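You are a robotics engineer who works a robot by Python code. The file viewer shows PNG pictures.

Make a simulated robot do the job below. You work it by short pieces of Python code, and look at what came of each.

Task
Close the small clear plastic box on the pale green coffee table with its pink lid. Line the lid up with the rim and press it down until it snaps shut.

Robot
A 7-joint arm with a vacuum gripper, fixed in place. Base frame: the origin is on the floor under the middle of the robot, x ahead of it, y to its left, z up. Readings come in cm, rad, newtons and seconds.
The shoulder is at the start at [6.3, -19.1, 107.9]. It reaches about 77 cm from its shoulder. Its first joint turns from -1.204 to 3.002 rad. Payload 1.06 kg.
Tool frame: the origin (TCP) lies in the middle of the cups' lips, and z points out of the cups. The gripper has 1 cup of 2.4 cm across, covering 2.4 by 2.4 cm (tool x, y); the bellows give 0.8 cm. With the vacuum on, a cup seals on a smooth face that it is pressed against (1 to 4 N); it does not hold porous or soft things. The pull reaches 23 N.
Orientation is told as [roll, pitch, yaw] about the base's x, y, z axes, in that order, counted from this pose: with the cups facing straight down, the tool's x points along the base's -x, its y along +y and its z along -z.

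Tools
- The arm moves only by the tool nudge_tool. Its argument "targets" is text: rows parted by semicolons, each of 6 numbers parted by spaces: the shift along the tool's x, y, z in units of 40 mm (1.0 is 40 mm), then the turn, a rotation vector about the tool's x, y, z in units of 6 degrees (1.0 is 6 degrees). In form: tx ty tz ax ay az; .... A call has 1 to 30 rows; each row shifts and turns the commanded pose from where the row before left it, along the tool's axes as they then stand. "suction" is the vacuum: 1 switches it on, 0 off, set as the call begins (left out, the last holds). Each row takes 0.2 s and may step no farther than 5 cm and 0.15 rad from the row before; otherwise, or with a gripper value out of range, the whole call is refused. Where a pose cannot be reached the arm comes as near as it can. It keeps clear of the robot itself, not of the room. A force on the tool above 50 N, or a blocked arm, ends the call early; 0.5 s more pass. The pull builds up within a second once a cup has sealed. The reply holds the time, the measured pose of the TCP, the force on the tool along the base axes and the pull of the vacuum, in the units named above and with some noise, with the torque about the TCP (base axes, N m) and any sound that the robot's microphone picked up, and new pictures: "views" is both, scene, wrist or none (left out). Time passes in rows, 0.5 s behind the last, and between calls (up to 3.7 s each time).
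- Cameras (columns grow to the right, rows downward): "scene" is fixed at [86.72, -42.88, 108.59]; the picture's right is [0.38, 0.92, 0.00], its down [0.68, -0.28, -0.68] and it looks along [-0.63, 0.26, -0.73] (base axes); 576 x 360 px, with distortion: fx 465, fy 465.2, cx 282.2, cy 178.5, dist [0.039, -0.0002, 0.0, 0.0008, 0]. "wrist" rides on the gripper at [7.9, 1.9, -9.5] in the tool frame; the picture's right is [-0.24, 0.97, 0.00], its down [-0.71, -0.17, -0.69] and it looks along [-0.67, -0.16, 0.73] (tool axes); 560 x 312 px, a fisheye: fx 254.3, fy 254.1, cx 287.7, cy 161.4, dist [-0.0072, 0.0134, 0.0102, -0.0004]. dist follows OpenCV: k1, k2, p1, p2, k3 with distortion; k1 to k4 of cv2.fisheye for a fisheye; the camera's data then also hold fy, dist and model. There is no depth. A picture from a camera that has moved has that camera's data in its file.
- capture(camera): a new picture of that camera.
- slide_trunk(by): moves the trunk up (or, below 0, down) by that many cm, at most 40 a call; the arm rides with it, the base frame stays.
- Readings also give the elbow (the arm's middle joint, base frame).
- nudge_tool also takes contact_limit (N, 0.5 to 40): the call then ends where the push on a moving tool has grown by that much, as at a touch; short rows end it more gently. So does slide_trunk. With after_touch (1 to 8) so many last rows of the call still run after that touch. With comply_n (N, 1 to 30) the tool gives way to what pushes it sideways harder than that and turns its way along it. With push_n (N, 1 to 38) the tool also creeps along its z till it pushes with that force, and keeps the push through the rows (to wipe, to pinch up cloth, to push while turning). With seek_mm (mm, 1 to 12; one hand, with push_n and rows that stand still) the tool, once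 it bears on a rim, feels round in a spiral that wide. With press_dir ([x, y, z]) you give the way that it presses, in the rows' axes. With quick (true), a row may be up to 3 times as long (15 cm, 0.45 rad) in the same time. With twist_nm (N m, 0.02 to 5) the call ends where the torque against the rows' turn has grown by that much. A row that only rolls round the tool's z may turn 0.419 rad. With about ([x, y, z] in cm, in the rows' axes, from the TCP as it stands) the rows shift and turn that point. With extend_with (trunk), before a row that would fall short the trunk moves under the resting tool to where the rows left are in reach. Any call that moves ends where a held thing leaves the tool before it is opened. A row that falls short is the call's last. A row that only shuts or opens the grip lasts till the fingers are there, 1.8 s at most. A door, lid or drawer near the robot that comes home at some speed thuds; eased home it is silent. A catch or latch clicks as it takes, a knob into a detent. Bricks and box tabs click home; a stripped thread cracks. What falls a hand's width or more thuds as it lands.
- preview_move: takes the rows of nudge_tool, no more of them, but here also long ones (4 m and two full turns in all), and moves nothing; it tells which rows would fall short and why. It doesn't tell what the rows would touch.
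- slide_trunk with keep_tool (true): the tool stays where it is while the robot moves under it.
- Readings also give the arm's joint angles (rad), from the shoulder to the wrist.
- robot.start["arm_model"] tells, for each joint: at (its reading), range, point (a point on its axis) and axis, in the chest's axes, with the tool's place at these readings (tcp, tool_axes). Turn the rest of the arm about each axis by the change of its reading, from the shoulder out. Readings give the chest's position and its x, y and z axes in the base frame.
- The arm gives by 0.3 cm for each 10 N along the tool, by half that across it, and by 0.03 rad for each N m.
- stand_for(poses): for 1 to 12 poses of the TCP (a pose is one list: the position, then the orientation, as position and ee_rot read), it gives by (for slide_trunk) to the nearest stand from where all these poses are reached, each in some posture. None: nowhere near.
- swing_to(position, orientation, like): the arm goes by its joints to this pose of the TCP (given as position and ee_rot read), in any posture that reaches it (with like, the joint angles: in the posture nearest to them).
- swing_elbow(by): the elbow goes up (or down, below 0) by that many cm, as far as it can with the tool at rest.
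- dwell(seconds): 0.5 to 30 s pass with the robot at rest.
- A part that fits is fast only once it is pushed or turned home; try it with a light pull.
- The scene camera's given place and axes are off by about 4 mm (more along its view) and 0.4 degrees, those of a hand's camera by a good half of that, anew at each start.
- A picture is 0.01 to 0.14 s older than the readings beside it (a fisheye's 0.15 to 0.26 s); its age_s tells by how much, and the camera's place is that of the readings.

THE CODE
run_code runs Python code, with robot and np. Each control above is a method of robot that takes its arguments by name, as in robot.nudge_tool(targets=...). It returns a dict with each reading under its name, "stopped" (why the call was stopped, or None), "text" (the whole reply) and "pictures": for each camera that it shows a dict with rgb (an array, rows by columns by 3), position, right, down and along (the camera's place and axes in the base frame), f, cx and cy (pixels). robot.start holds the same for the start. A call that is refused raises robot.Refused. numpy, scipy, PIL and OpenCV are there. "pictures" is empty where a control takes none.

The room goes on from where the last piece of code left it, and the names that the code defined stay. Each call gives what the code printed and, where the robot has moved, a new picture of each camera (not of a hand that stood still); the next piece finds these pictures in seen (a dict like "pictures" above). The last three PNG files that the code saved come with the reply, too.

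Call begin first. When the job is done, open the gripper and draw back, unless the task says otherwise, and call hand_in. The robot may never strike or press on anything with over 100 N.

Request:
begin()

```text
The code runs in /workdir/runs/start0.
t: 0.0
position: [23.31, -32.49, 70.63]
ee_rot: [0.001, 0.0, 0.0]
force: [0.1, 0.2, -0.4]
wrist_torque: [-0.01, 0.01, 0.0]
pull: 0.0
joint angles: [-0.454, 1.353, 0.03, 2.473, 0.71, -1.173, 0.976]
elbow: [2.75, -48.79, 101.68]
trunk travel left (down, up): [-37.3, 11.9]
chest position: [4.59, 0.1, 108.78]
chest axes: [[0.8851, -0.0002, -0.4654], [0.0002, 1.0, 0.0], [0.4654, -0.0001, 0.8851]]
at 0 s; pictures: scene, wrist
```

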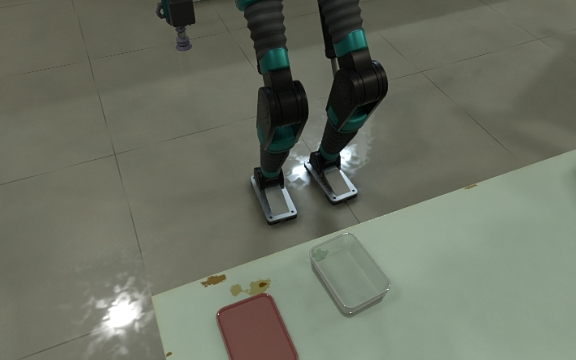

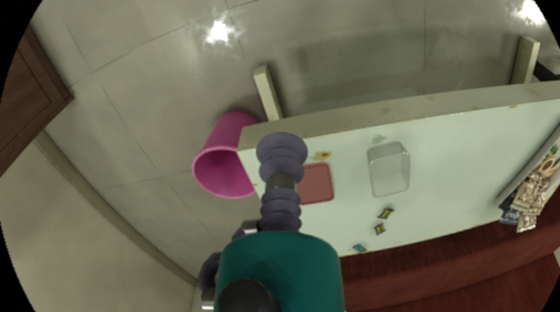

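```python
import cv2
from PIL import Image
print({k:v for k,v in robot.start.items() if k not in('pictures',)})
for n,p in robot.start['pictures'].items():
    print(n,{k:v for k,v in p.items() if k!='rgb'})
def save(img,name,box=None,s=3):
    if box is not None:
        img=img[box[1]:box[3],box[0]:box[2]]
    Image.fromarray(cv2.resize(np.ascontiguousarray(img),None,fx=s,fy=s,interpolation=cv2.INTER_CUBIC)).save(name)
save(robot.start['pictures']['scene']['rgb'],'a.png',(180,210,420,360),5)
save(robot.start['pictures']['wrist']['rgb'],'b.png',None,2.5)
```

```text
{'stopped': None, 'text': 't: 0.0\nposition: [23.31, -32.49, 70.63]\nee_rot: [0.001, 0.0, 0.0]\nforce: [0.1, 0.2, -0.4]\nwrist_torque: [-0.01, 0.01, 0.0]\npull: 0.0\njoint angles: [-0.454, 1.353, 0.03, 2.473, 0.71, -1.173, 0.976]\nelbow: [2.75, -48.79, 101.68]\ntrunk travel left (down, up): [-37.3, 11.9]\nchest position: [4.59, 0.1, 108.78]\nchest axes: [[0.8851, -0.0002, -0.4654], [0.0002, 1.0, 0.0], [0.4654, -0.0001, 0.8851]]', 't': 0.0, 'position': [23.31, -32.49, 70.63], 'ee_rot': [0.001, 0.0, 0.0], 'force': [0.1, 0.2, -0.4], 'wrist_torque': [-0.01, 0.01, 0.0], 'pull': 0.0, 'joint angles': [-0.454, 1.353, 0.03, 2.473, 0.71, -1.173, 0.976], 'elbow': [2.75, -48.79, 101.68], 'trunk travel left (down, up)': [-37.3, 11.9], 'chest position': [4.59, 0.1, 108.78], 'chest axes': [[0.8851, -0.0002, -0.4654], [0.0002, 1.0, 0.0], [0.4654, -0.0001, 0.8851]], 'arm_model': {'at': [-0.45396, 1.3528, 0.03002, 2.47348, 0.71017, -1.17251, 0.97494], 'range': [[-1.15192, 2.96706], [-0.40143, 2.56563], [-2.56563, 2.56563], [0.03491, 2.51327], [-2.86234, 2.86234], [-2.00713, 2.00713], [-3.00197, 3.00197]], 'point': [[2.0, -12.44, 0.0], [2.0, -19.14, 0.0], [1.14, -27.98, -1.76], [1.76, -48.61, -7.05], [9.34, -43.57, -9.24], [25.78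, -32.47, -8.89], [28.34, -32.47, -13.76]], 'axis': [[0.0, -1.0, 0.0], [-0.8987, 0.0, 0.4385], [-0.0948, -0.9763, -0.1943], [0.401, -0.2162, 0.8902], [0.6389, 0.7624, -0.1027], [0.7321, -0.5615, 0.3856], [0.4656, -0.0006, -0.885]], 'slides': [False, False, False, False, False, False, False], 'tcp': [34.3, -32.48, -25.08], 'tool_axes': [[-0.885, 0.0004, -0.4656], [0.0006, 1.0, -0.0004], [0.4656, -0.0006, -0.885]]}}
scene {'position': array([ 86.72, -42.88, 108.59]), 'right': array([0.3825, 0.924 , 0.    ]), 'down': array([ 0.6767, -0.2801, -0.6809]), 'along': array([-0.6291,  0.2604, -0.7324]), 'f': 465.0, 'cx': 282.2, 'cy': 178.5, 'fy': 465.2, 'dist': array([ 0.039 , -0.0002,  0.    ,  0.0008,  0.    ]), 'model': 'radial', 'age_s': 0.065}
wrist {'position': array([ 15.29, -30.8 ,  80.14]), 'right': array([ 0.2366,  0.9716, -0.    ]), 'down': array([ 0.7081, -0.1724,  0.6847]), 'along': array([ 0.6653, -0.162 , -0.7289]), 'f': 254.3, 'cx': 287.7, 'cy': 161.4, 'fy': 254.1, 'dist': array([-0.0072,  0.0134,  0.0102, -0.0004]), 'model': 'fisheye', 'age_s': 0.222}
at 0 s; pictures: a.png, b.png
```

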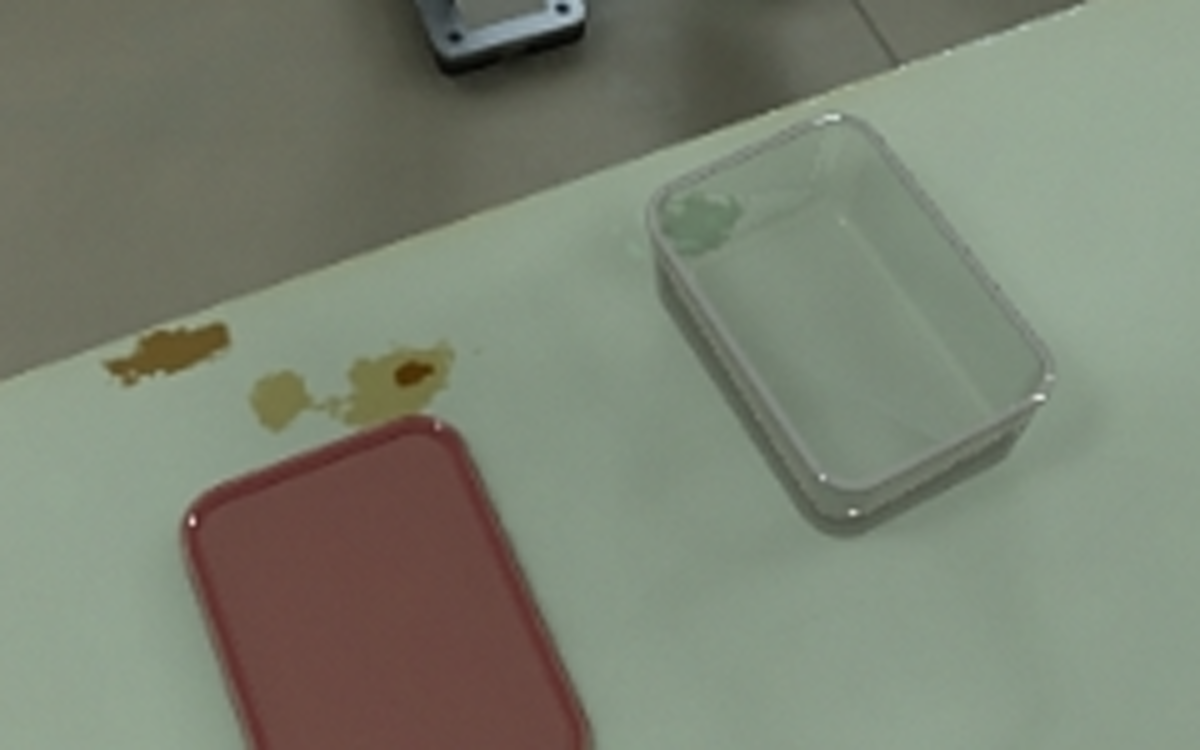

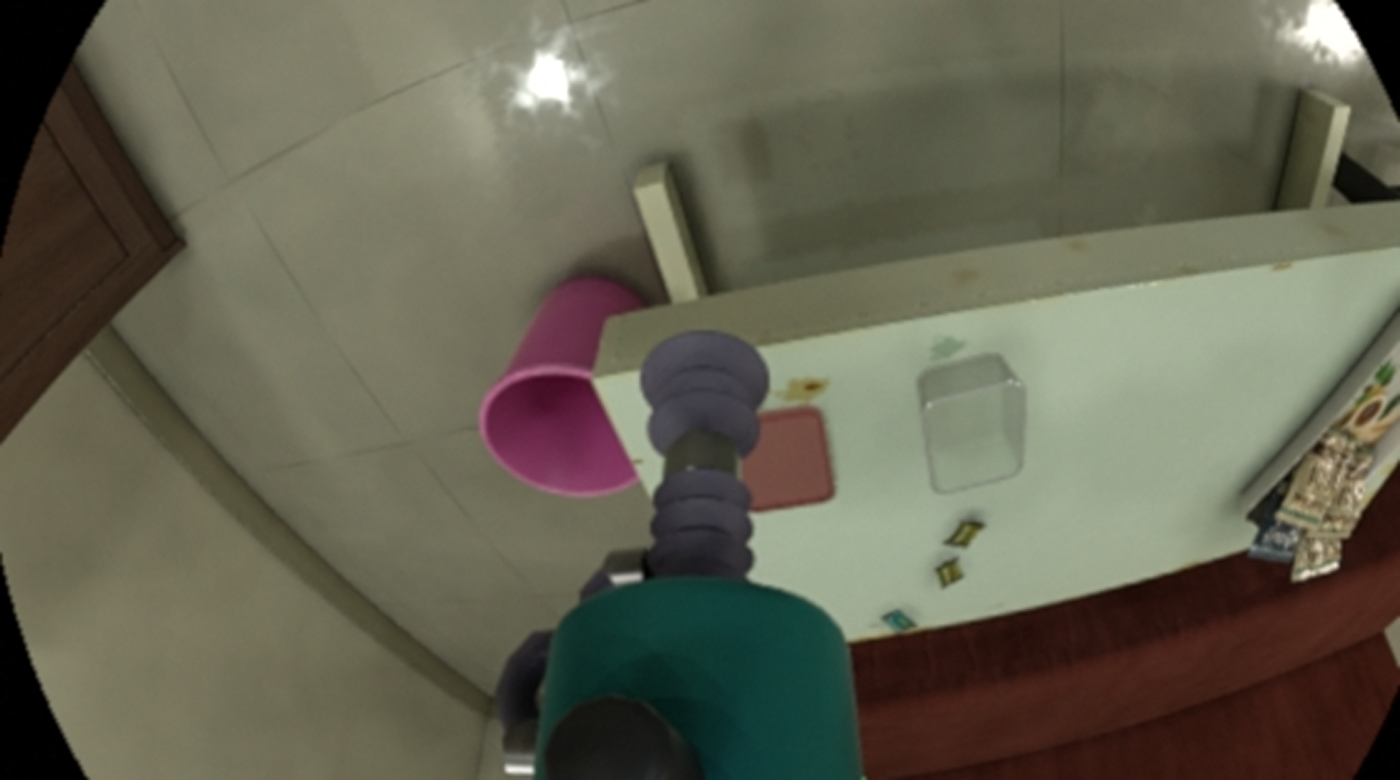

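```python
from scipy.spatial.transform import Rotation as Ro
from scipy.optimize import least_squares
np.set_printoptions(precision=3,suppress=True,linewidth=150)
def camR(p): 
    M=np.array([p['right'],p['down'],p['along']],float)
    U,S,Vt=np.linalg.svd(M); return U@Vt
def Kof(p): return np.array([[p['f'],0,p['cx']],[0,p['fy'],p['cy']],[0,0,1.]])
def ray(p,uv):
    uv=np.array(uv,float).reshape(-1,1,2)
    if p['model']=='fisheye':
        x=(uv[:,0,0]-p['cx'])/p['f'];y=(uv[:,0,1]-p['cy'])/p['fy']
        td=np.hypot(x,y);t=td.copy();k=p['dist']
        for i in range(20): t=td/(1+k[0]*t**2+k[1]*t**4+k[2]*t**6+k[3]*t**8)
        s=np.sin(t)/np.maximum(td,1e-9)
        d=np.c_[x*s,y*s,np.cos(t)]
    else:
        n=cv2.undistortPoints(uv,Kof(p),np.array(p['dist'],float))[:,0]
        d=np.c_[n,np.ones(len(n))]
    d=d@camR(p); return d/np.linalg.norm(d,axis=1,keepdims=True)
def proj(p,X):
    X=np.array(X,float).reshape(-1,3)
    c=(X-p['position'])@camR(p).T
    k=p['dist']
    if p['model']=='fisheye':
        r=np.hypot(c[:,0],c[:,1]);t=np.arctan2(r,c[:,2])
        td=t*(1+k[0]*t**2+k[1]*t**4+k[2]*t**6+k[3]*t**8)
        s=td/np.maximum(r,1e-9)
        return np.c_[p['cx']+p['f']*c[:,0]*s,p['cy']+p['fy']*c[:,1]*s]
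    x=c[:,0]/c[:,2];y=c[:,1]/c[:,2];r2=x*x+y*y
    ra=1+k[0]*r2+k[1]*r2**2+k[4]*r2**3
    xd=x*ra+2*k[2]*x*y+k[3]*(r2+2*x*x);yd=y*ra+k[2]*(r2+2*y*y)+2*k[3]*x*y
    return np.c_[p['cx']+p['f']*xd,p['cy']+p['fy']*yd]
def onz(p,uv,z):
    d=ray(p,uv);return p['position']+d*((z-p['position'][2])/d[:,2:3])
def tri(obs):
    A=np.zeros((3,3));b=np.zeros(3)
    for p,uv in obs:
        d=ray(p,uv)[0];M=np.eye(3)-np.outer(d,d);A+=M;b+=M@p['position']
    X=np.linalg.solve(A,b)
    return X,[np.round(proj(p,X)[0]-uv,1) for p,uv in obs]
S0=robot.start['pictures']['scene'];W0=robot.start['pictures']['wrist']
sc=lambda u,v:(180+(u+.5)/5-.5,210+(v+.5)/5-.5)
wr=lambda u,v:((u+.5)/2.5-.5,(v+.5)/2.5-.5)
print('stain',tri([(S0,sc(413,373)),(W0,wr(813,386))]))
print('green',tri([(S0,sc(700,222)),(W0,wr(946,347))]))
print('corner',tri([(S0,(152,296)),(W0,wr(594,378))]))
print('lid c',tri([(S0,sc(445,420)),(W0,wr(818,410))]))
print('box c',tri([(S0,sc(845,115)),(W0,wr(1021,383))]))
print('box c',tri([(S0,sc(652,205)),(W0,wr(923,405))]))
print('box c',tri([(S0,sc(835,490)),(W0,wr(937,490))]))
print('box c',tri([(S0,sc(1050,385)),(W0,wr(1020,471))]))
```

```text
stain (array([ 49.831, -31.302,  42.141]), [array([-1.2,  0.4]), array([ 1., -0.])])
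green (array([ 48.211, -20.263,  42.15 ]), [array([-0.9,  0.5]), array([0.9, 0.1])])
corner (array([ 44.917, -48.126,  42.002]), [array([-1.9, -0. ]), array([ 1.4, -0.2])])
lid c (array([ 52.07 , -31.159,  42.702]), [array([-1.8,  0.5]), array([ 1.4, -0. ])])
box c (array([ 48.971, -15.572,  46.809]), [array([-0.3,  0.2]), array([0.3, 0. ])])
box c (array([ 49.668, -23.116,  46.636]), [array([-2. ,  0.9]), array([1.8, 0.1])])
box c (array([ 60.504, -22.104,  46.573]), [array([-0.8,  0.4]), array([0.6, 0.1])])
box c (array([ 59.948, -14.491,  46.65 ]), [array([-0.,  0.]), array([0., 0.])])
at 0 s; pictures: none, as the robot has not moved
```

```python
poses=[[58,-35,42,0,0,0],[58,-35,58,0,0,0],[54.7,-18.8,46,0,0,0.2],[54.7,-18.8,60,0,0,0.2],[62,-35,45,0,0,0],[60,-18.8,46,0,0,0]]
r=robot.stand_for(poses=poses);print(r['text'])
for yaw in (-1.57,1.57,3.1):
    r=robot.stand_for(poses=[p[:5]+[yaw] for p in poses]);print(yaw,r['text'])
```

```text
by: -30.0
-1.57 by: -30.0
1.57 by: -30.0
3.1 by: -30.0
at 0 s; pictures: scene, wrist
```

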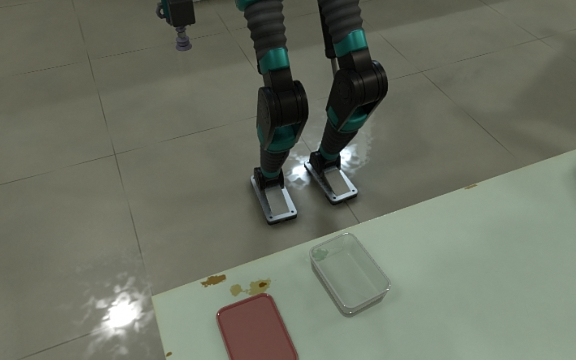

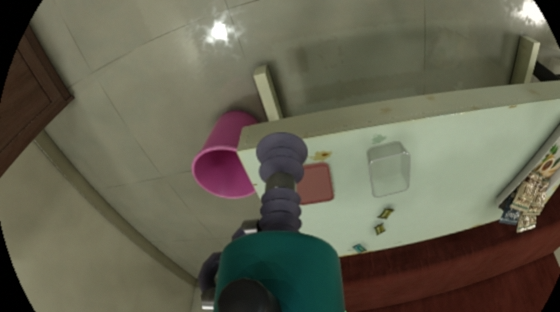

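```python
R0=np.diag([-1.,1,-1])
def Rof(e): return Ro.from_euler('xyz',e).as_matrix()@R0
last=robot.start
LOG=[]
def show(r):
    print({k:r.get(k) for k in ('t','position','ee_rot','force','wrist_torque','pull','stopped')}, [l for l in r['text'].split('\n') if any(w in l.lower() for w in('sound','short','click','stop','heard','sank','touch'))])
def rows_to(p0,Ra,p1,Rb,step=2.5,astep=0.1,n=None):
    p0=np.array(p0,float);p1=np.array(p1,float)
    rv=Ro.from_matrix(Ra.T@Rb).as_rotvec()
    if n is None: n=int(max(1,np.ceil(np.linalg.norm(p1-p0)/step),np.ceil(np.linalg.norm(rv)/astep)))
    out=[];R=Ra
    for i in range(n):
        d=R.T@(p1-p0)/n/4
        out.append(list(d)+list(rv/n/np.radians(6)))
        R=R@Ro.from_rotvec(rv/n).as_matrix()
    return out
def txt(rows): return '; '.join(' '.join('%.5f'%v for v in r) for r in rows)
def nudge(rows,**k):
    global last
    last=robot.nudge_tool(targets=txt(rows),**k);show(last);LOG.append(last);return last
def goto(p,e,step=2.5,astep=0.1,**k):
    rows=rows_to(last['position'],Rof(last['ee_rot']),p,Rof(e),step,astep)
    return nudge(rows,**k)
goto([38,-33,68],[0,0,0])
last=robot.slide_trunk(by=-15,keep_tool=True);print(last['text'])
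```

```text
{'t': 1.7, 'position': [37.79, -33.19, 68.01], 'ee_rot': [0.001, 0.001, 0.0], 'force': [0.2, 0.4, 0.0], 'wrist_torque': [-0.01, 0.01, 0.01], 'pull': 0.1, 'stopped': None} []
t: 4.5
position: [37.77, -33.22, 68.06]
ee_rot: [-0.001, -0.002, 0.0]
force: [0.2, -0.6, -1.2]
wrist_torque: [0.02, 0.02, 0.02]
pull: 0.0
joint angles: [0.724, 1.229, -0.216, 2.358, 1.236, -1.719, 0.813]
elbow: [12.38, -47.36, 82.97]
trunk travel left (down, up): [-22.3, 26.9]
chest position: [7.16, 0.09, 94.88]
chest axes: [[0.799, 0.0, -0.6013], [0.0, 1.0, -0.0001], [0.6013, 0.0, 0.799]]
at 4 s; pictures: scene, wrist
```

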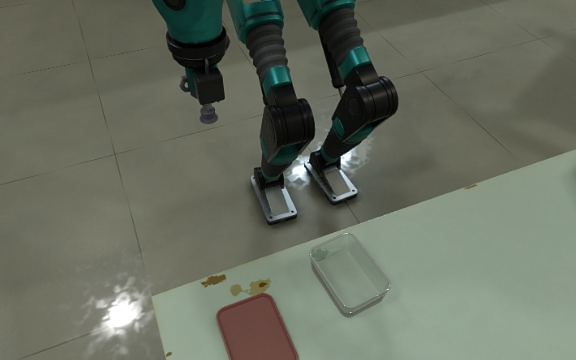

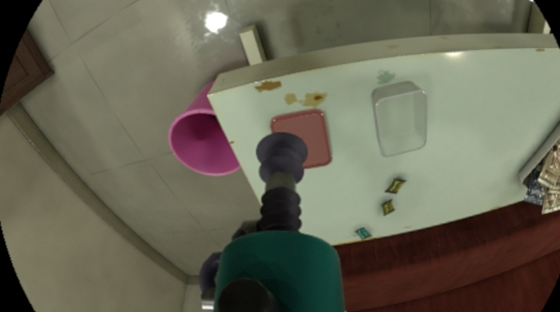

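```python
VIEWS=[('s0',S0,robot.start),('w0',W0,robot.start),('w1',seen['wrist'],last),('s1',seen['scene'],last)]
goto([46,-30,60],[0,0,0])
last=robot.slide_trunk(by=-15,keep_tool=True);print(last['text'])
```

```text
{'t': 6.0, 'position': [46.03, -30.0, 60.1], 'ee_rot': [0.001, 0.001, 0.0], 'force': [-0.7, 0.4, 0.8], 'wrist_torque': [-0.04, 0.01, -0.01], 'pull': 0.0, 'stopped': None} []
t: 8.8
position: [45.93, -30.02, 60.19]
ee_rot: [-0.001, 0.0, 0.0]
force: [0.1, 0.2, -0.4]
wrist_torque: [0.01, 0.01, -0.01]
pull: 0.1
joint angles: [1.438, 1.103, -0.426, 2.307, 1.452, -2.009, 0.951]
elbow: [24.19, -45.72, 67.09]
trunk travel left (down, up): [-7.3, 41.9]
chest position: [11.9, 0.04, 78.73]
chest axes: [[0.6947, 0.0, -0.7193], [0.0, 1.0, 0.0], [0.7193, 0.0, 0.6947]]
at 9 s; pictures: scene, wrist
```

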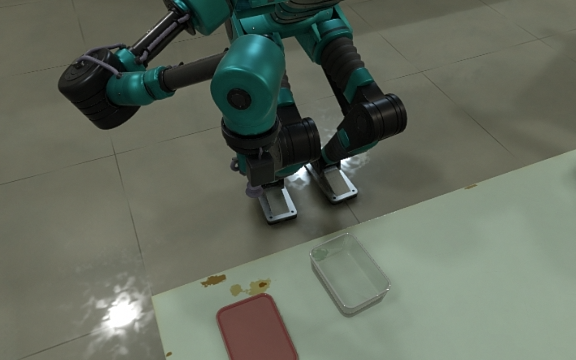

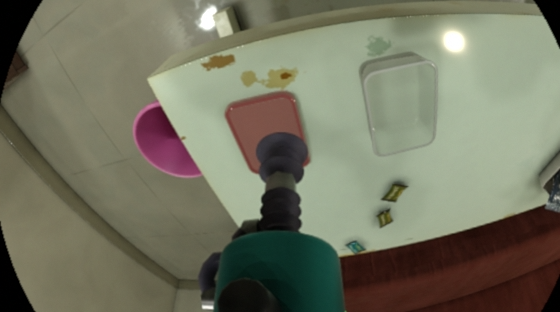

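```python
VIEWS+=[('w2',seen['wrist'],last),('s2',seen['scene'],last)]
def look(name,n=1):
    global last
    last=robot.dwell(seconds=0.5)
    out=[]
    for cam in('wrist','scene'):
        ps=[robot.capture(camera=cam)['pictures'][cam] for i in range(n)]
        p=dict(ps[-1]);p['rgb']=np.mean([q['rgb'].astype(np.float32) for q in ps],0).round().astype(np.uint8)
        p['rgbf']=np.mean([q['rgb'].astype(np.float32) for q in ps],0)
        for k in('position','right','down','along'): p[k]=np.mean([q[k] for q in ps],0)
        VIEWS.append((cam[0]+name,p,last));out.append(p)
    return out
goto([54,-27,53],[0,0,0]);w,s=look('3',3);save(w['rgb'],'a.png',None,2.5);print(last['text'])
goto([55,-35,50],[0,0,0]);w,s=look('4',3);save(w['rgb'],'b.png',None,2.5);print(last['joint angles'])
```

```text
{'t': 10.3, 'position': [54.31, -27.26, 52.72], 'ee_rot': [0.001, 0.001, 0.0], 'force': [0.2, 0.2, 0.3], 'wrist_torque': [0.01, 0.01, 0.01], 'pull': 0.1, 'stopped': None} []
t: 10.8
position: [54.29, -27.27, 52.73]
ee_rot: [0.001, 0.0, 0.0]
force: [-0.5, -0.8, -0.4]
mean force: [0.09, 0.28, 0.2]
wrist_torque: [-0.02, -0.02, 0.03]
pull: 0.0
joint angles: [1.676, 0.934, -0.883, 1.962, 1.232, -1.798, 0.848]
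elbow: [29.83, -42.12, 65.65]
trunk travel left (down, up): [-7.3, 41.9]
chest position: [12.07, -0.01, 78.48]
chest axes: [[0.6934, 0.0, -0.7206], [0.0, 1.0, 0.0], [0.7206, 0.0, 0.6934]]
{'t': 12.0, 'position': [54.92, -34.73, 50.1], 'ee_rot': [0.001, 0.0, 0.0], 'force': [0.4, -0.7, -0.7], 'wrist_torque': [-0.01, 0.03, -0.05], 'pull': 0.0, 'stopped': None} []
[1.613, 1.028, -0.855, 1.806, 1.222, -1.682, 0.623]
at 12 s; pictures: scene, wrist, a.png, b.png
```

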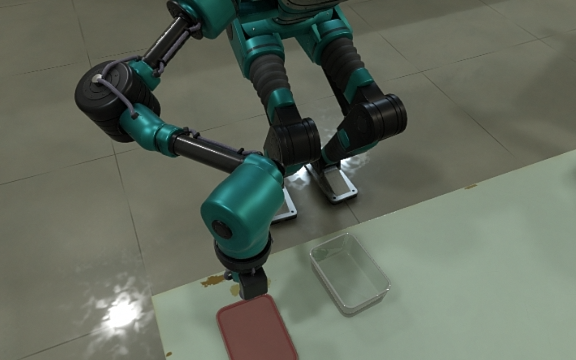

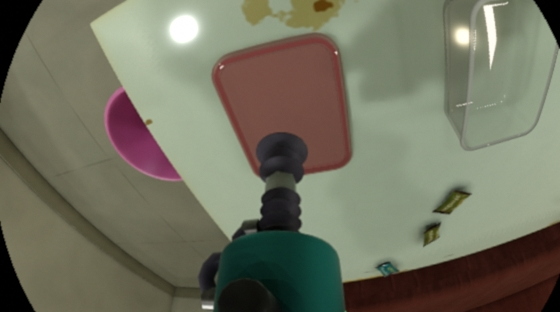

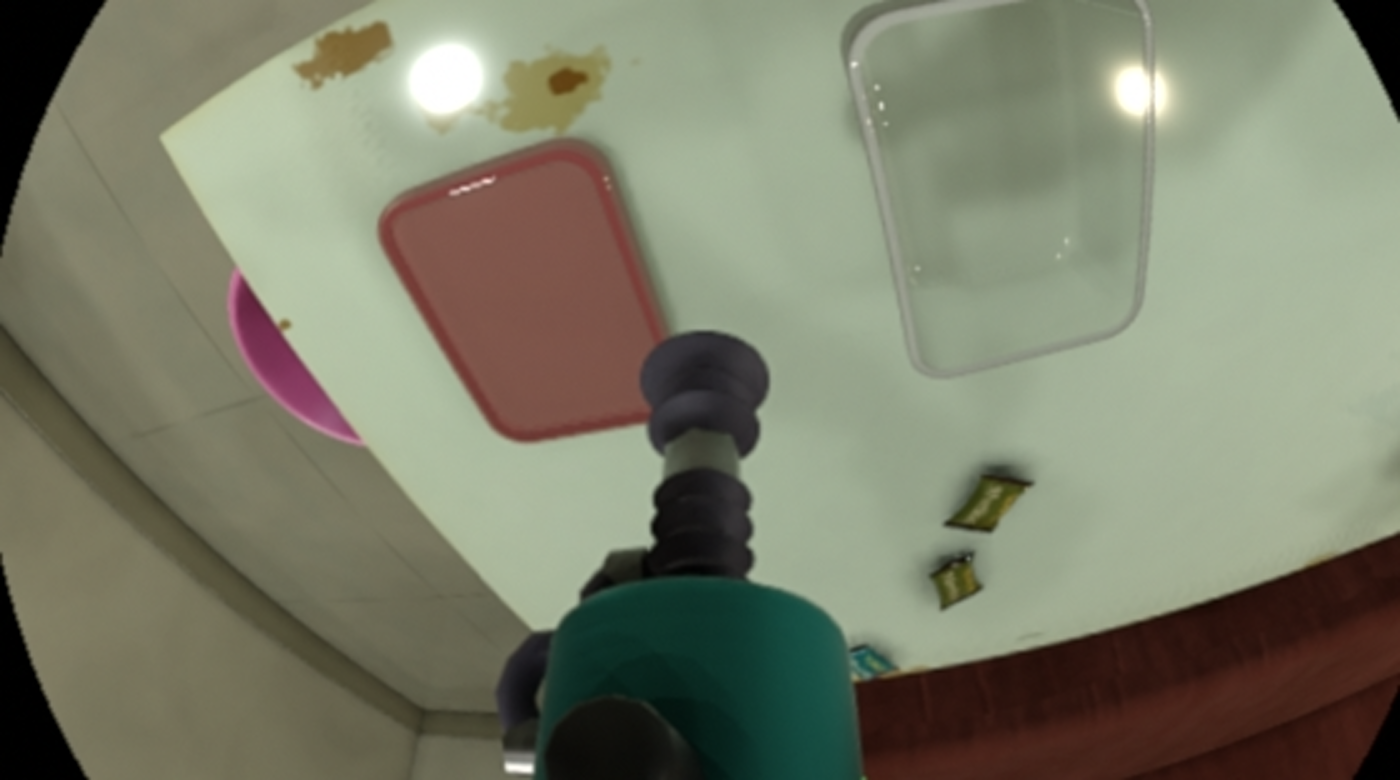

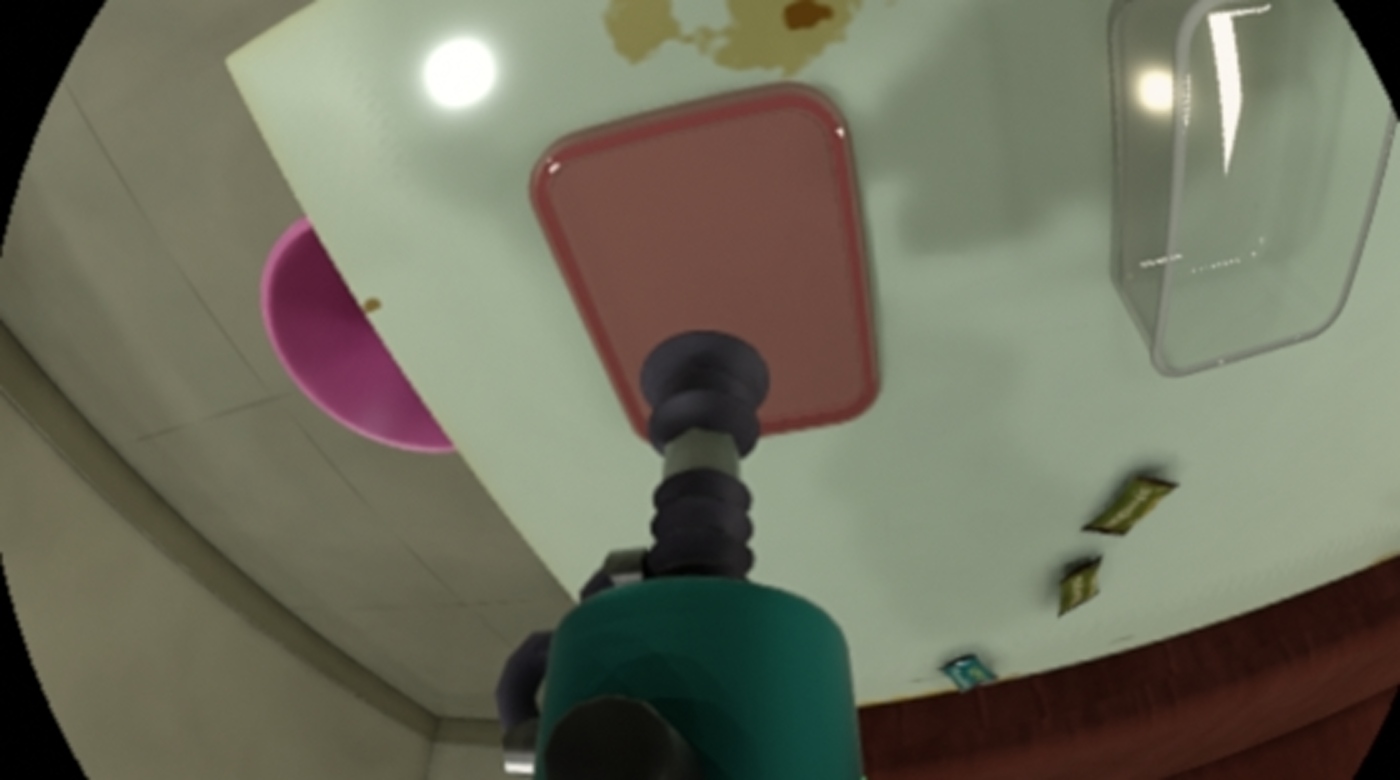

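```python
goto([53,-34,49],[0,0,0]);w,s=look('5',3);save(w['rgb'],'a.png',None,2.5)
goto([53,-34,55],[0,0,0])
goto([51,-19,53],[0,0,0]);w,s=look('6',3);save(w['rgb'],'b.png',None,2.5);print(last['joint angles'])
goto([54,-23,53],[0,0,1.2]);w,s=look('7',3);save(w['rgb'],'c.png',None,2.5);print(last['joint angles'])
```

```text
{'t': 13.1, 'position': [52.77, -33.89, 48.95], 'ee_rot': [-0.001, -0.002, 0.0], 'force': [0.1, 0.7, 0.0], 'wrist_torque': [-0.05, 0.0, -0.05], 'pull': 0.0, 'stopped': None} []
{'t': 14.6, 'position': [53.13, -34.06, 55.06], 'ee_rot': [0.001, -0.002, 0.0], 'force': [-0.7, 0.9, 0.3], 'wrist_torque': [0.0, 0.01, 0.0], 'pull': 0.2, 'stopped': None} []
{'t': 16.5, 'position': [50.61, -18.89, 53.13], 'ee_rot': [-0.001, 0.0, 0.0], 'force': [0.4, 0.2, -0.7], 'wrist_torque': [0.02, -0.01, 0.01], 'pull': 0.0, 'stopped': None} []
[1.773, 0.862, -1.065, 2.155, 1.265, -1.796, 1.161]
{'t': 19.9, 'position': [54.32, -23.08, 52.9], 'ee_rot': [0.0, 0.003, 1.202], 'force': [-0.3, 0.4, -0.3], 'wrist_torque': [-0.04, -0.02, -0.02], 'pull': 0.0, 'stopped': None} []
[1.868, 0.909, -1.14, 1.986, 1.299, -1.712, -0.209]
at 20 s; pictures: scene, wrist, a.png, b.png, c.png
```

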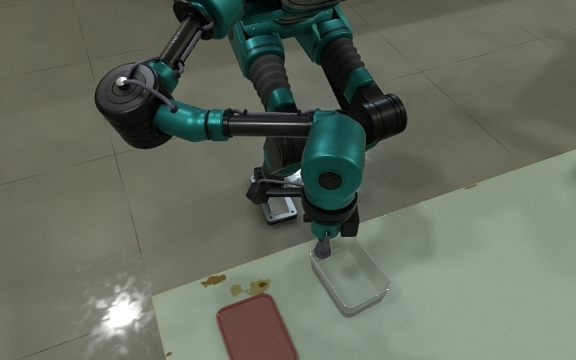

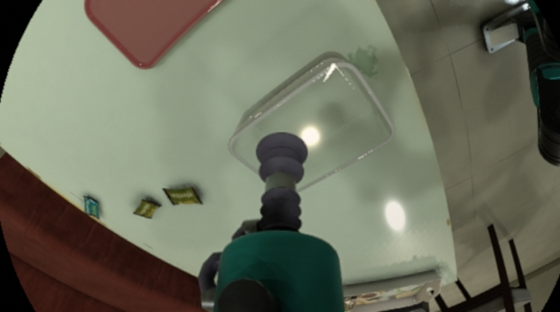

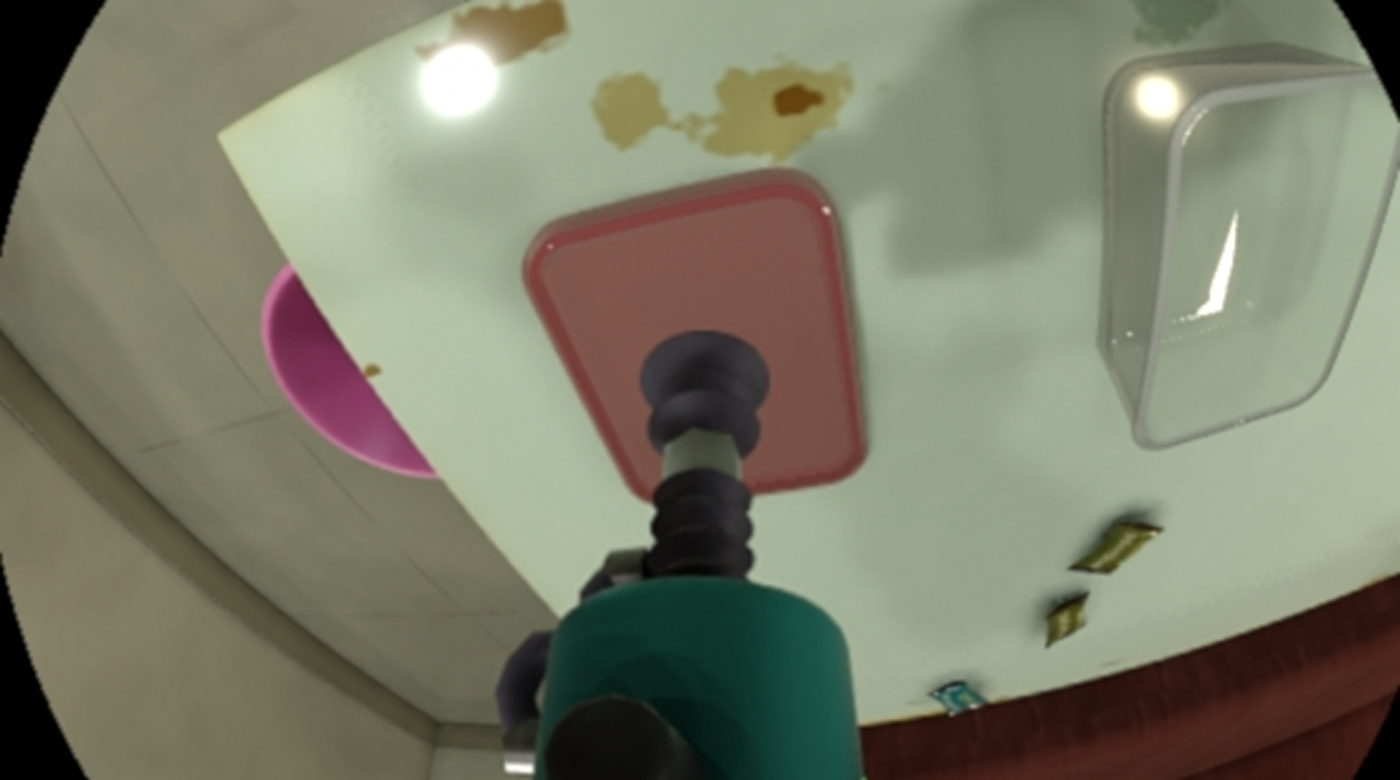

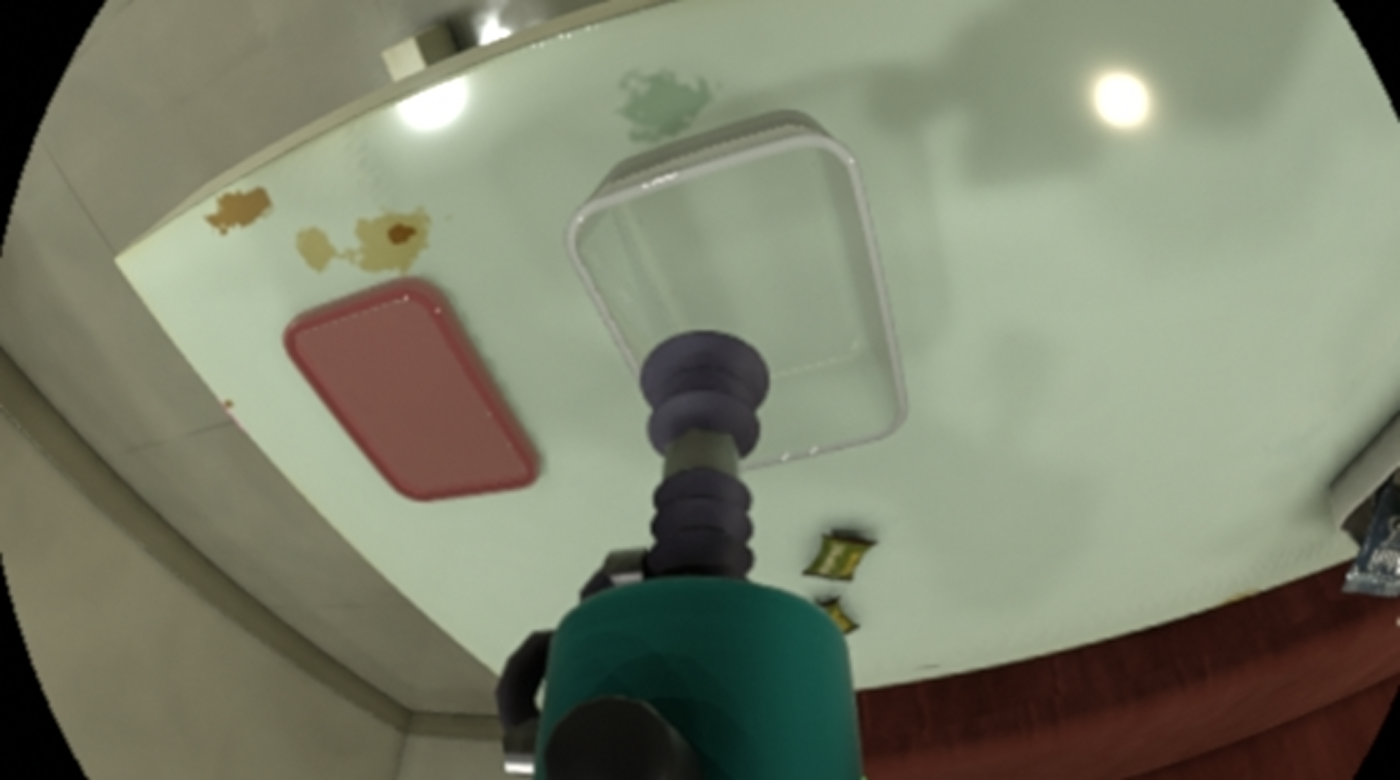

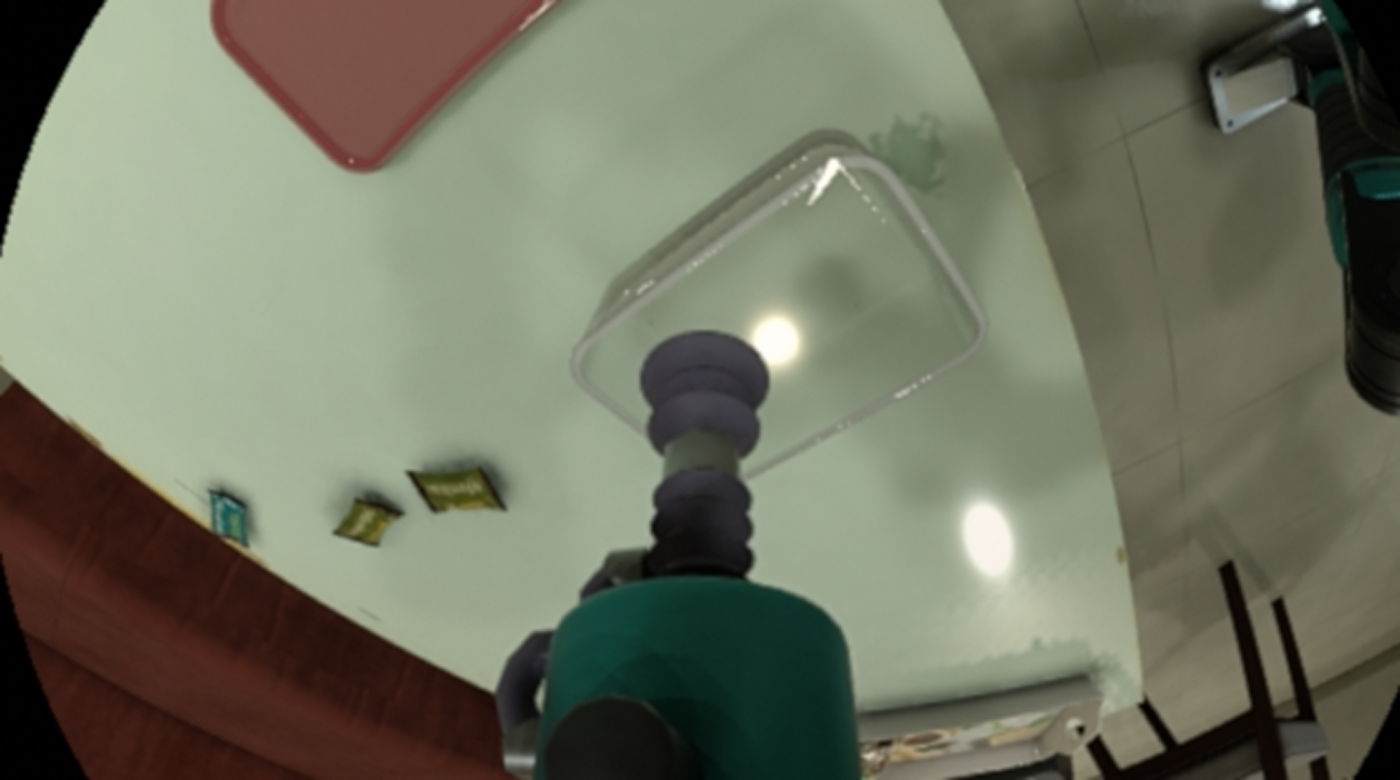

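```python
goto([55,-33,54],[0,0,1.7]);w,s=look('8',3);print(last['joint angles'])
goto([58,-27,55],[0,0,3.1]);w,s=look('9',3);save(w['rgb'],'a.png',None,2.5);print(last['joint angles'])
goto([56,-22,55],[0,0,1.0]);
goto([55,-15,55],[0,0,-1.3]);w,s=look('10',3);save(w['rgb'],'b.png',None,2.5);print(last['joint angles'])
goto([54,-28,52],[0,0,-1.3]);w,s=look('11',3);save(w['rgb'],'c.png',None,2.5);print(last['joint angles'])
```

```text
{'t': 21.8, 'position': [54.97, -33.06, 53.87], 'ee_rot': [0.005, 0.001, 1.7], 'force': [0.1, -0.1, 0.3], 'wrist_torque': [0.01, -0.04, 0.03], 'pull': 0.1, 'stopped': None} []
[1.874, 1.087, -1.096, 1.864, 1.361, -1.66, -0.984]
{'t': 25.7, 'position': [58.08, -27.08, 55.06], 'ee_rot': [0.002, -0.004, 3.096], 'force': [-0.2, 0.6, -0.1], 'wrist_torque': [-0.01, -0.04, -0.03], 'pull': 0.0, 'stopped': None} []
[2.009, 0.911, -1.201, 1.785, 1.372, -1.693, -2.272]
{'t': 30.7, 'position': [55.95, -21.92, 55.1], 'ee_rot': [0.001, -0.005, 1.002], 'force': [0.1, -0.7, 0.0], 'wrist_torque': [0.0, 0.04, -0.02], 'pull': 0.0, 'stopped': None} []
{'t': 35.8, 'position': [55.17, -15.1, 55.0], 'ee_rot': [-0.003, -0.003, -1.298], 'force': [0.0, -0.8, 0.2], 'wrist_torque': [-0.01, 0.0, 0.02], 'pull': 0.1, 'stopped': None} []
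[1.955, 0.703, -1.175, 1.958, 1.314, -1.794, 2.459]
{'t': 37.9, 'position': [53.63, -27.85, 51.94], 'ee_rot': [0.004, 0.004, -1.296], 'force': [0.5, 0.4, -0.3], 'wrist_torque': [0.0, 0.03, -0.01], 'pull': 0.0, 'stopped': None} []
[1.829, 1.03, -1.129, 1.976, 1.309, -1.637, 2.171]
at 38 s; pictures: scene, wrist, a.png, b.png, c.png
```

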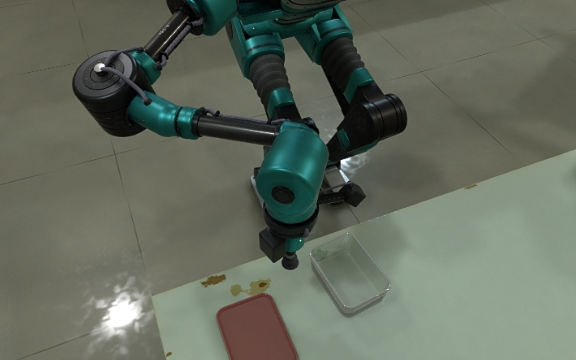

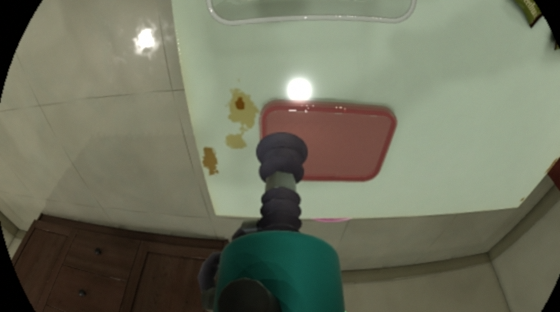

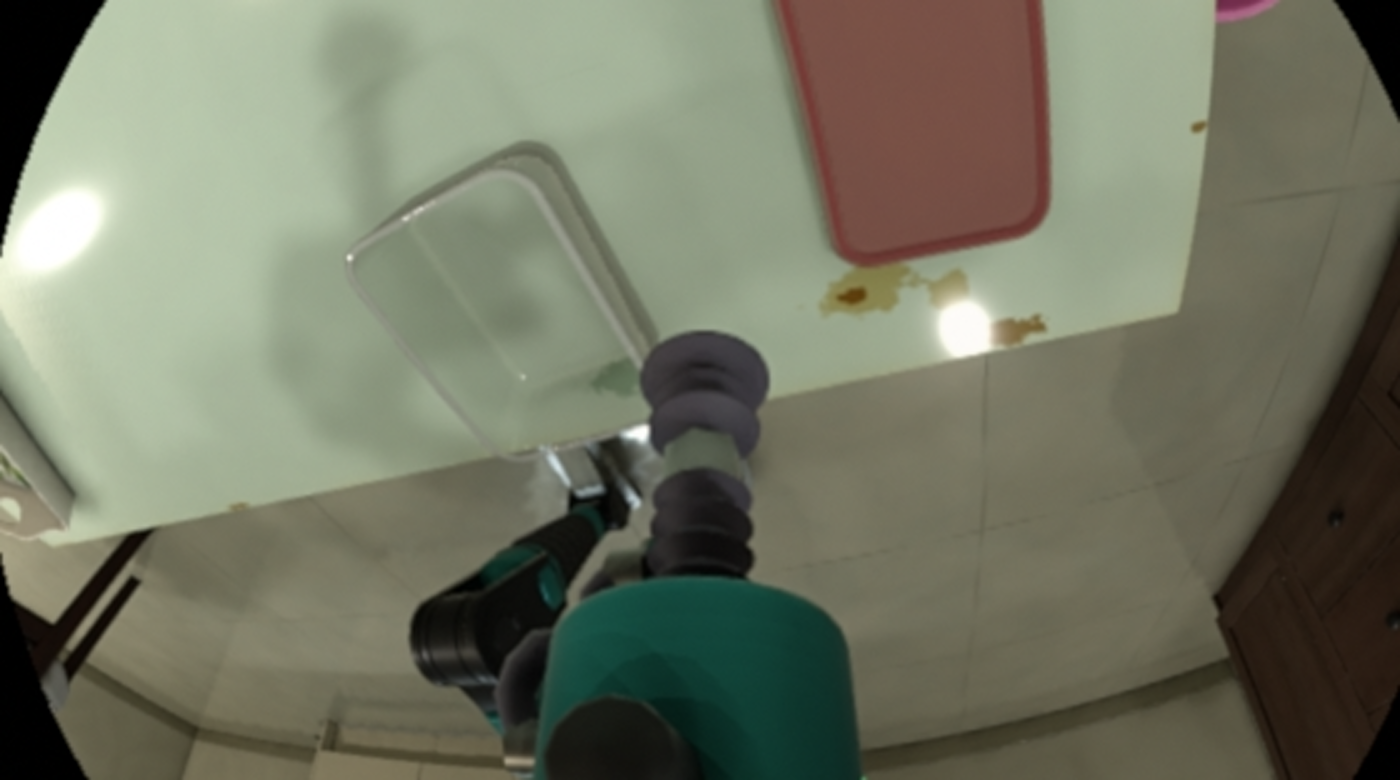

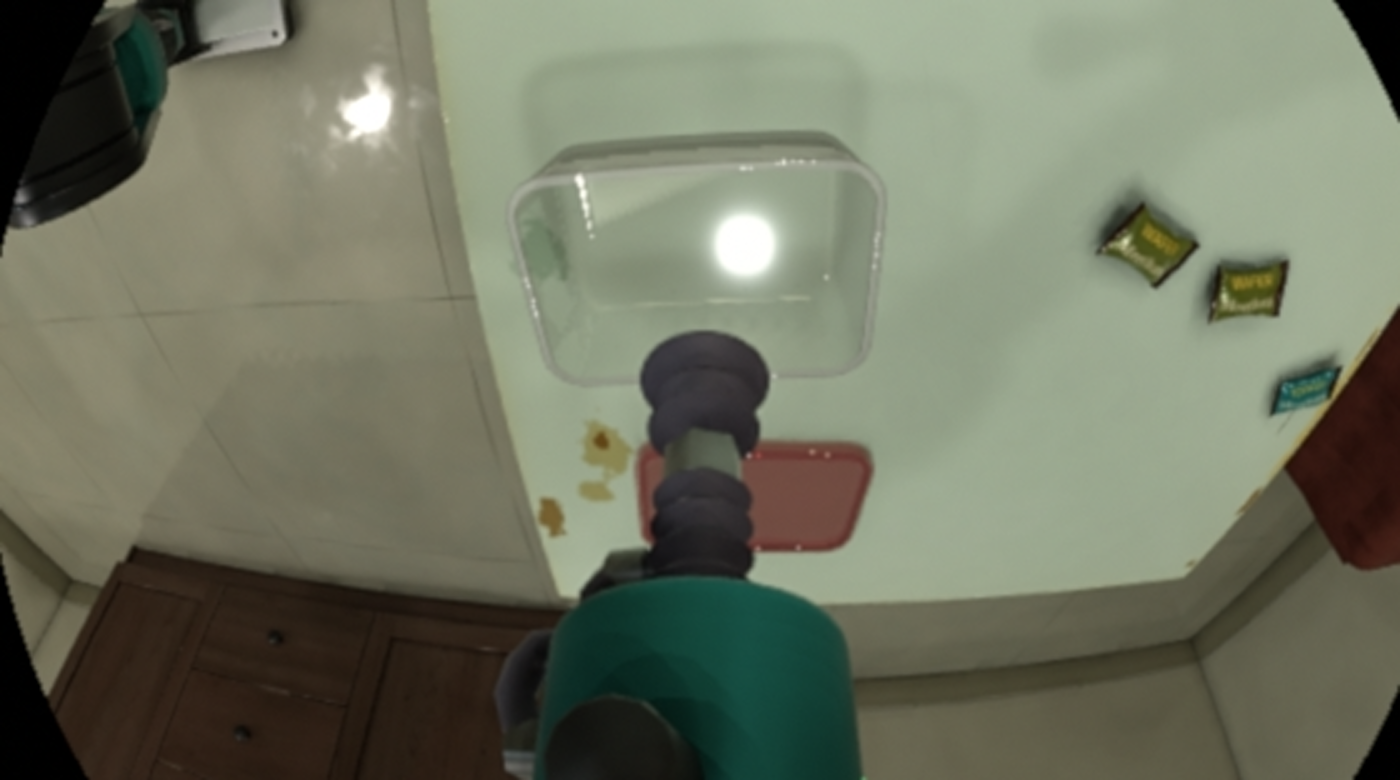

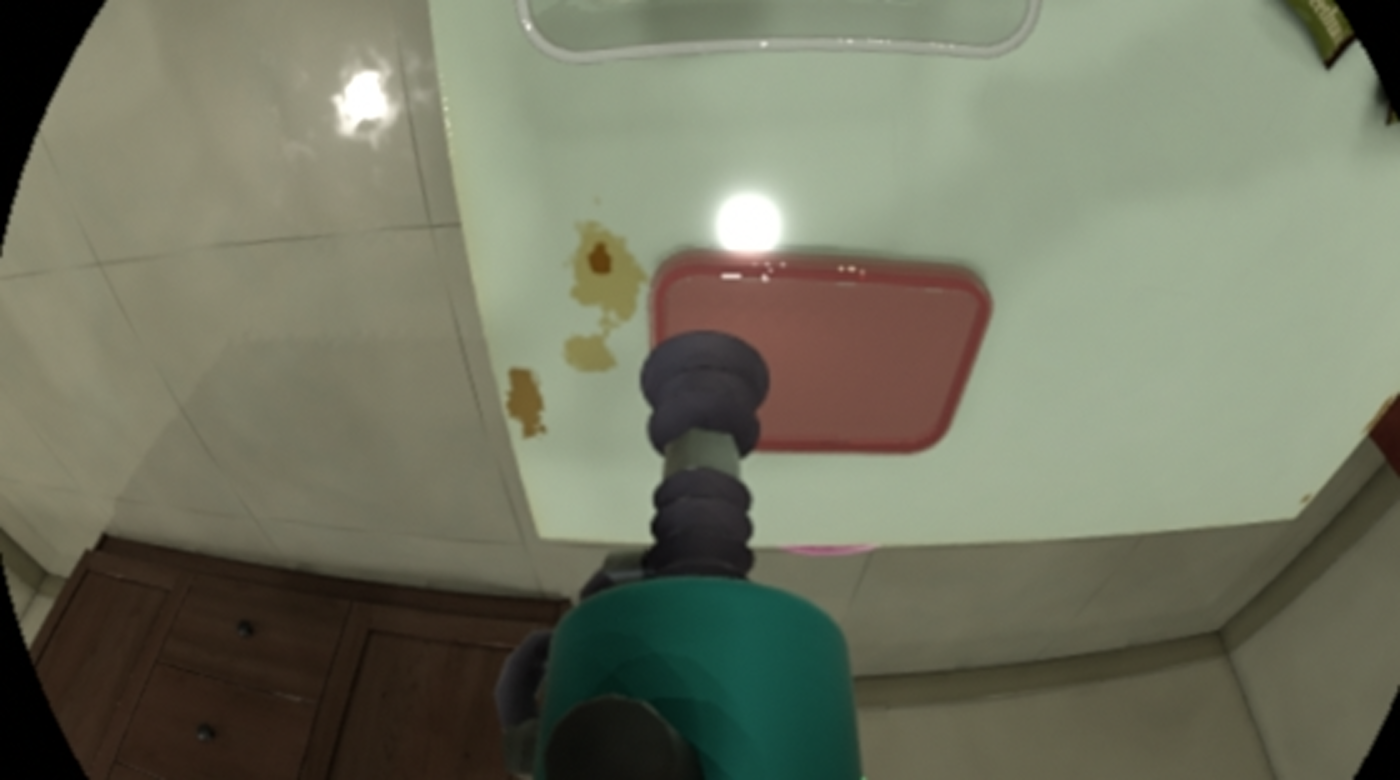

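```python
V={n:p for n,p,r in VIEWS}
def ortho(p,x0,x1,y0,y1,z,res=0.05):
    xs=np.arange(x0,x1,res);ys=np.arange(y0,y1,res)
    X,Y=np.meshgrid(xs,ys,indexing='ij')  # rows: x, cols: y
    uv=proj(p,np.c_[X.ravel(),Y.ravel(),np.full(X.size,z)]).reshape(*X.shape,2).astype(np.float32)
    return cv2.remap(p.get('rgbf',p['rgb'].astype(np.float32)),uv[...,0],uv[...,1],cv2.INTER_CUBIC)
def tile(ims,names,nc):
    ims=[np.clip(i,0,255).astype(np.uint8).copy() for i in ims]
    for i,n in zip(ims,names): cv2.putText(i,n,(5,20),0,0.6,(255,255,0),2)
    while len(ims)%nc: ims.append(np.zeros_like(ims[0]))
    return np.vstack([np.hstack(ims[i:i+nc]) for i in range(0,len(ims),nc)])
names=['s0','w1','w2','w3','w4','w5','w6','w7','w8','w9','w10','w11']
Image.fromarray(tile([ortho(V[n],43,67,-50,-12,42.1,0.08) for n in names],names,3)).save('a.png')
```

```text
at 38 s; pictures: a.png
```

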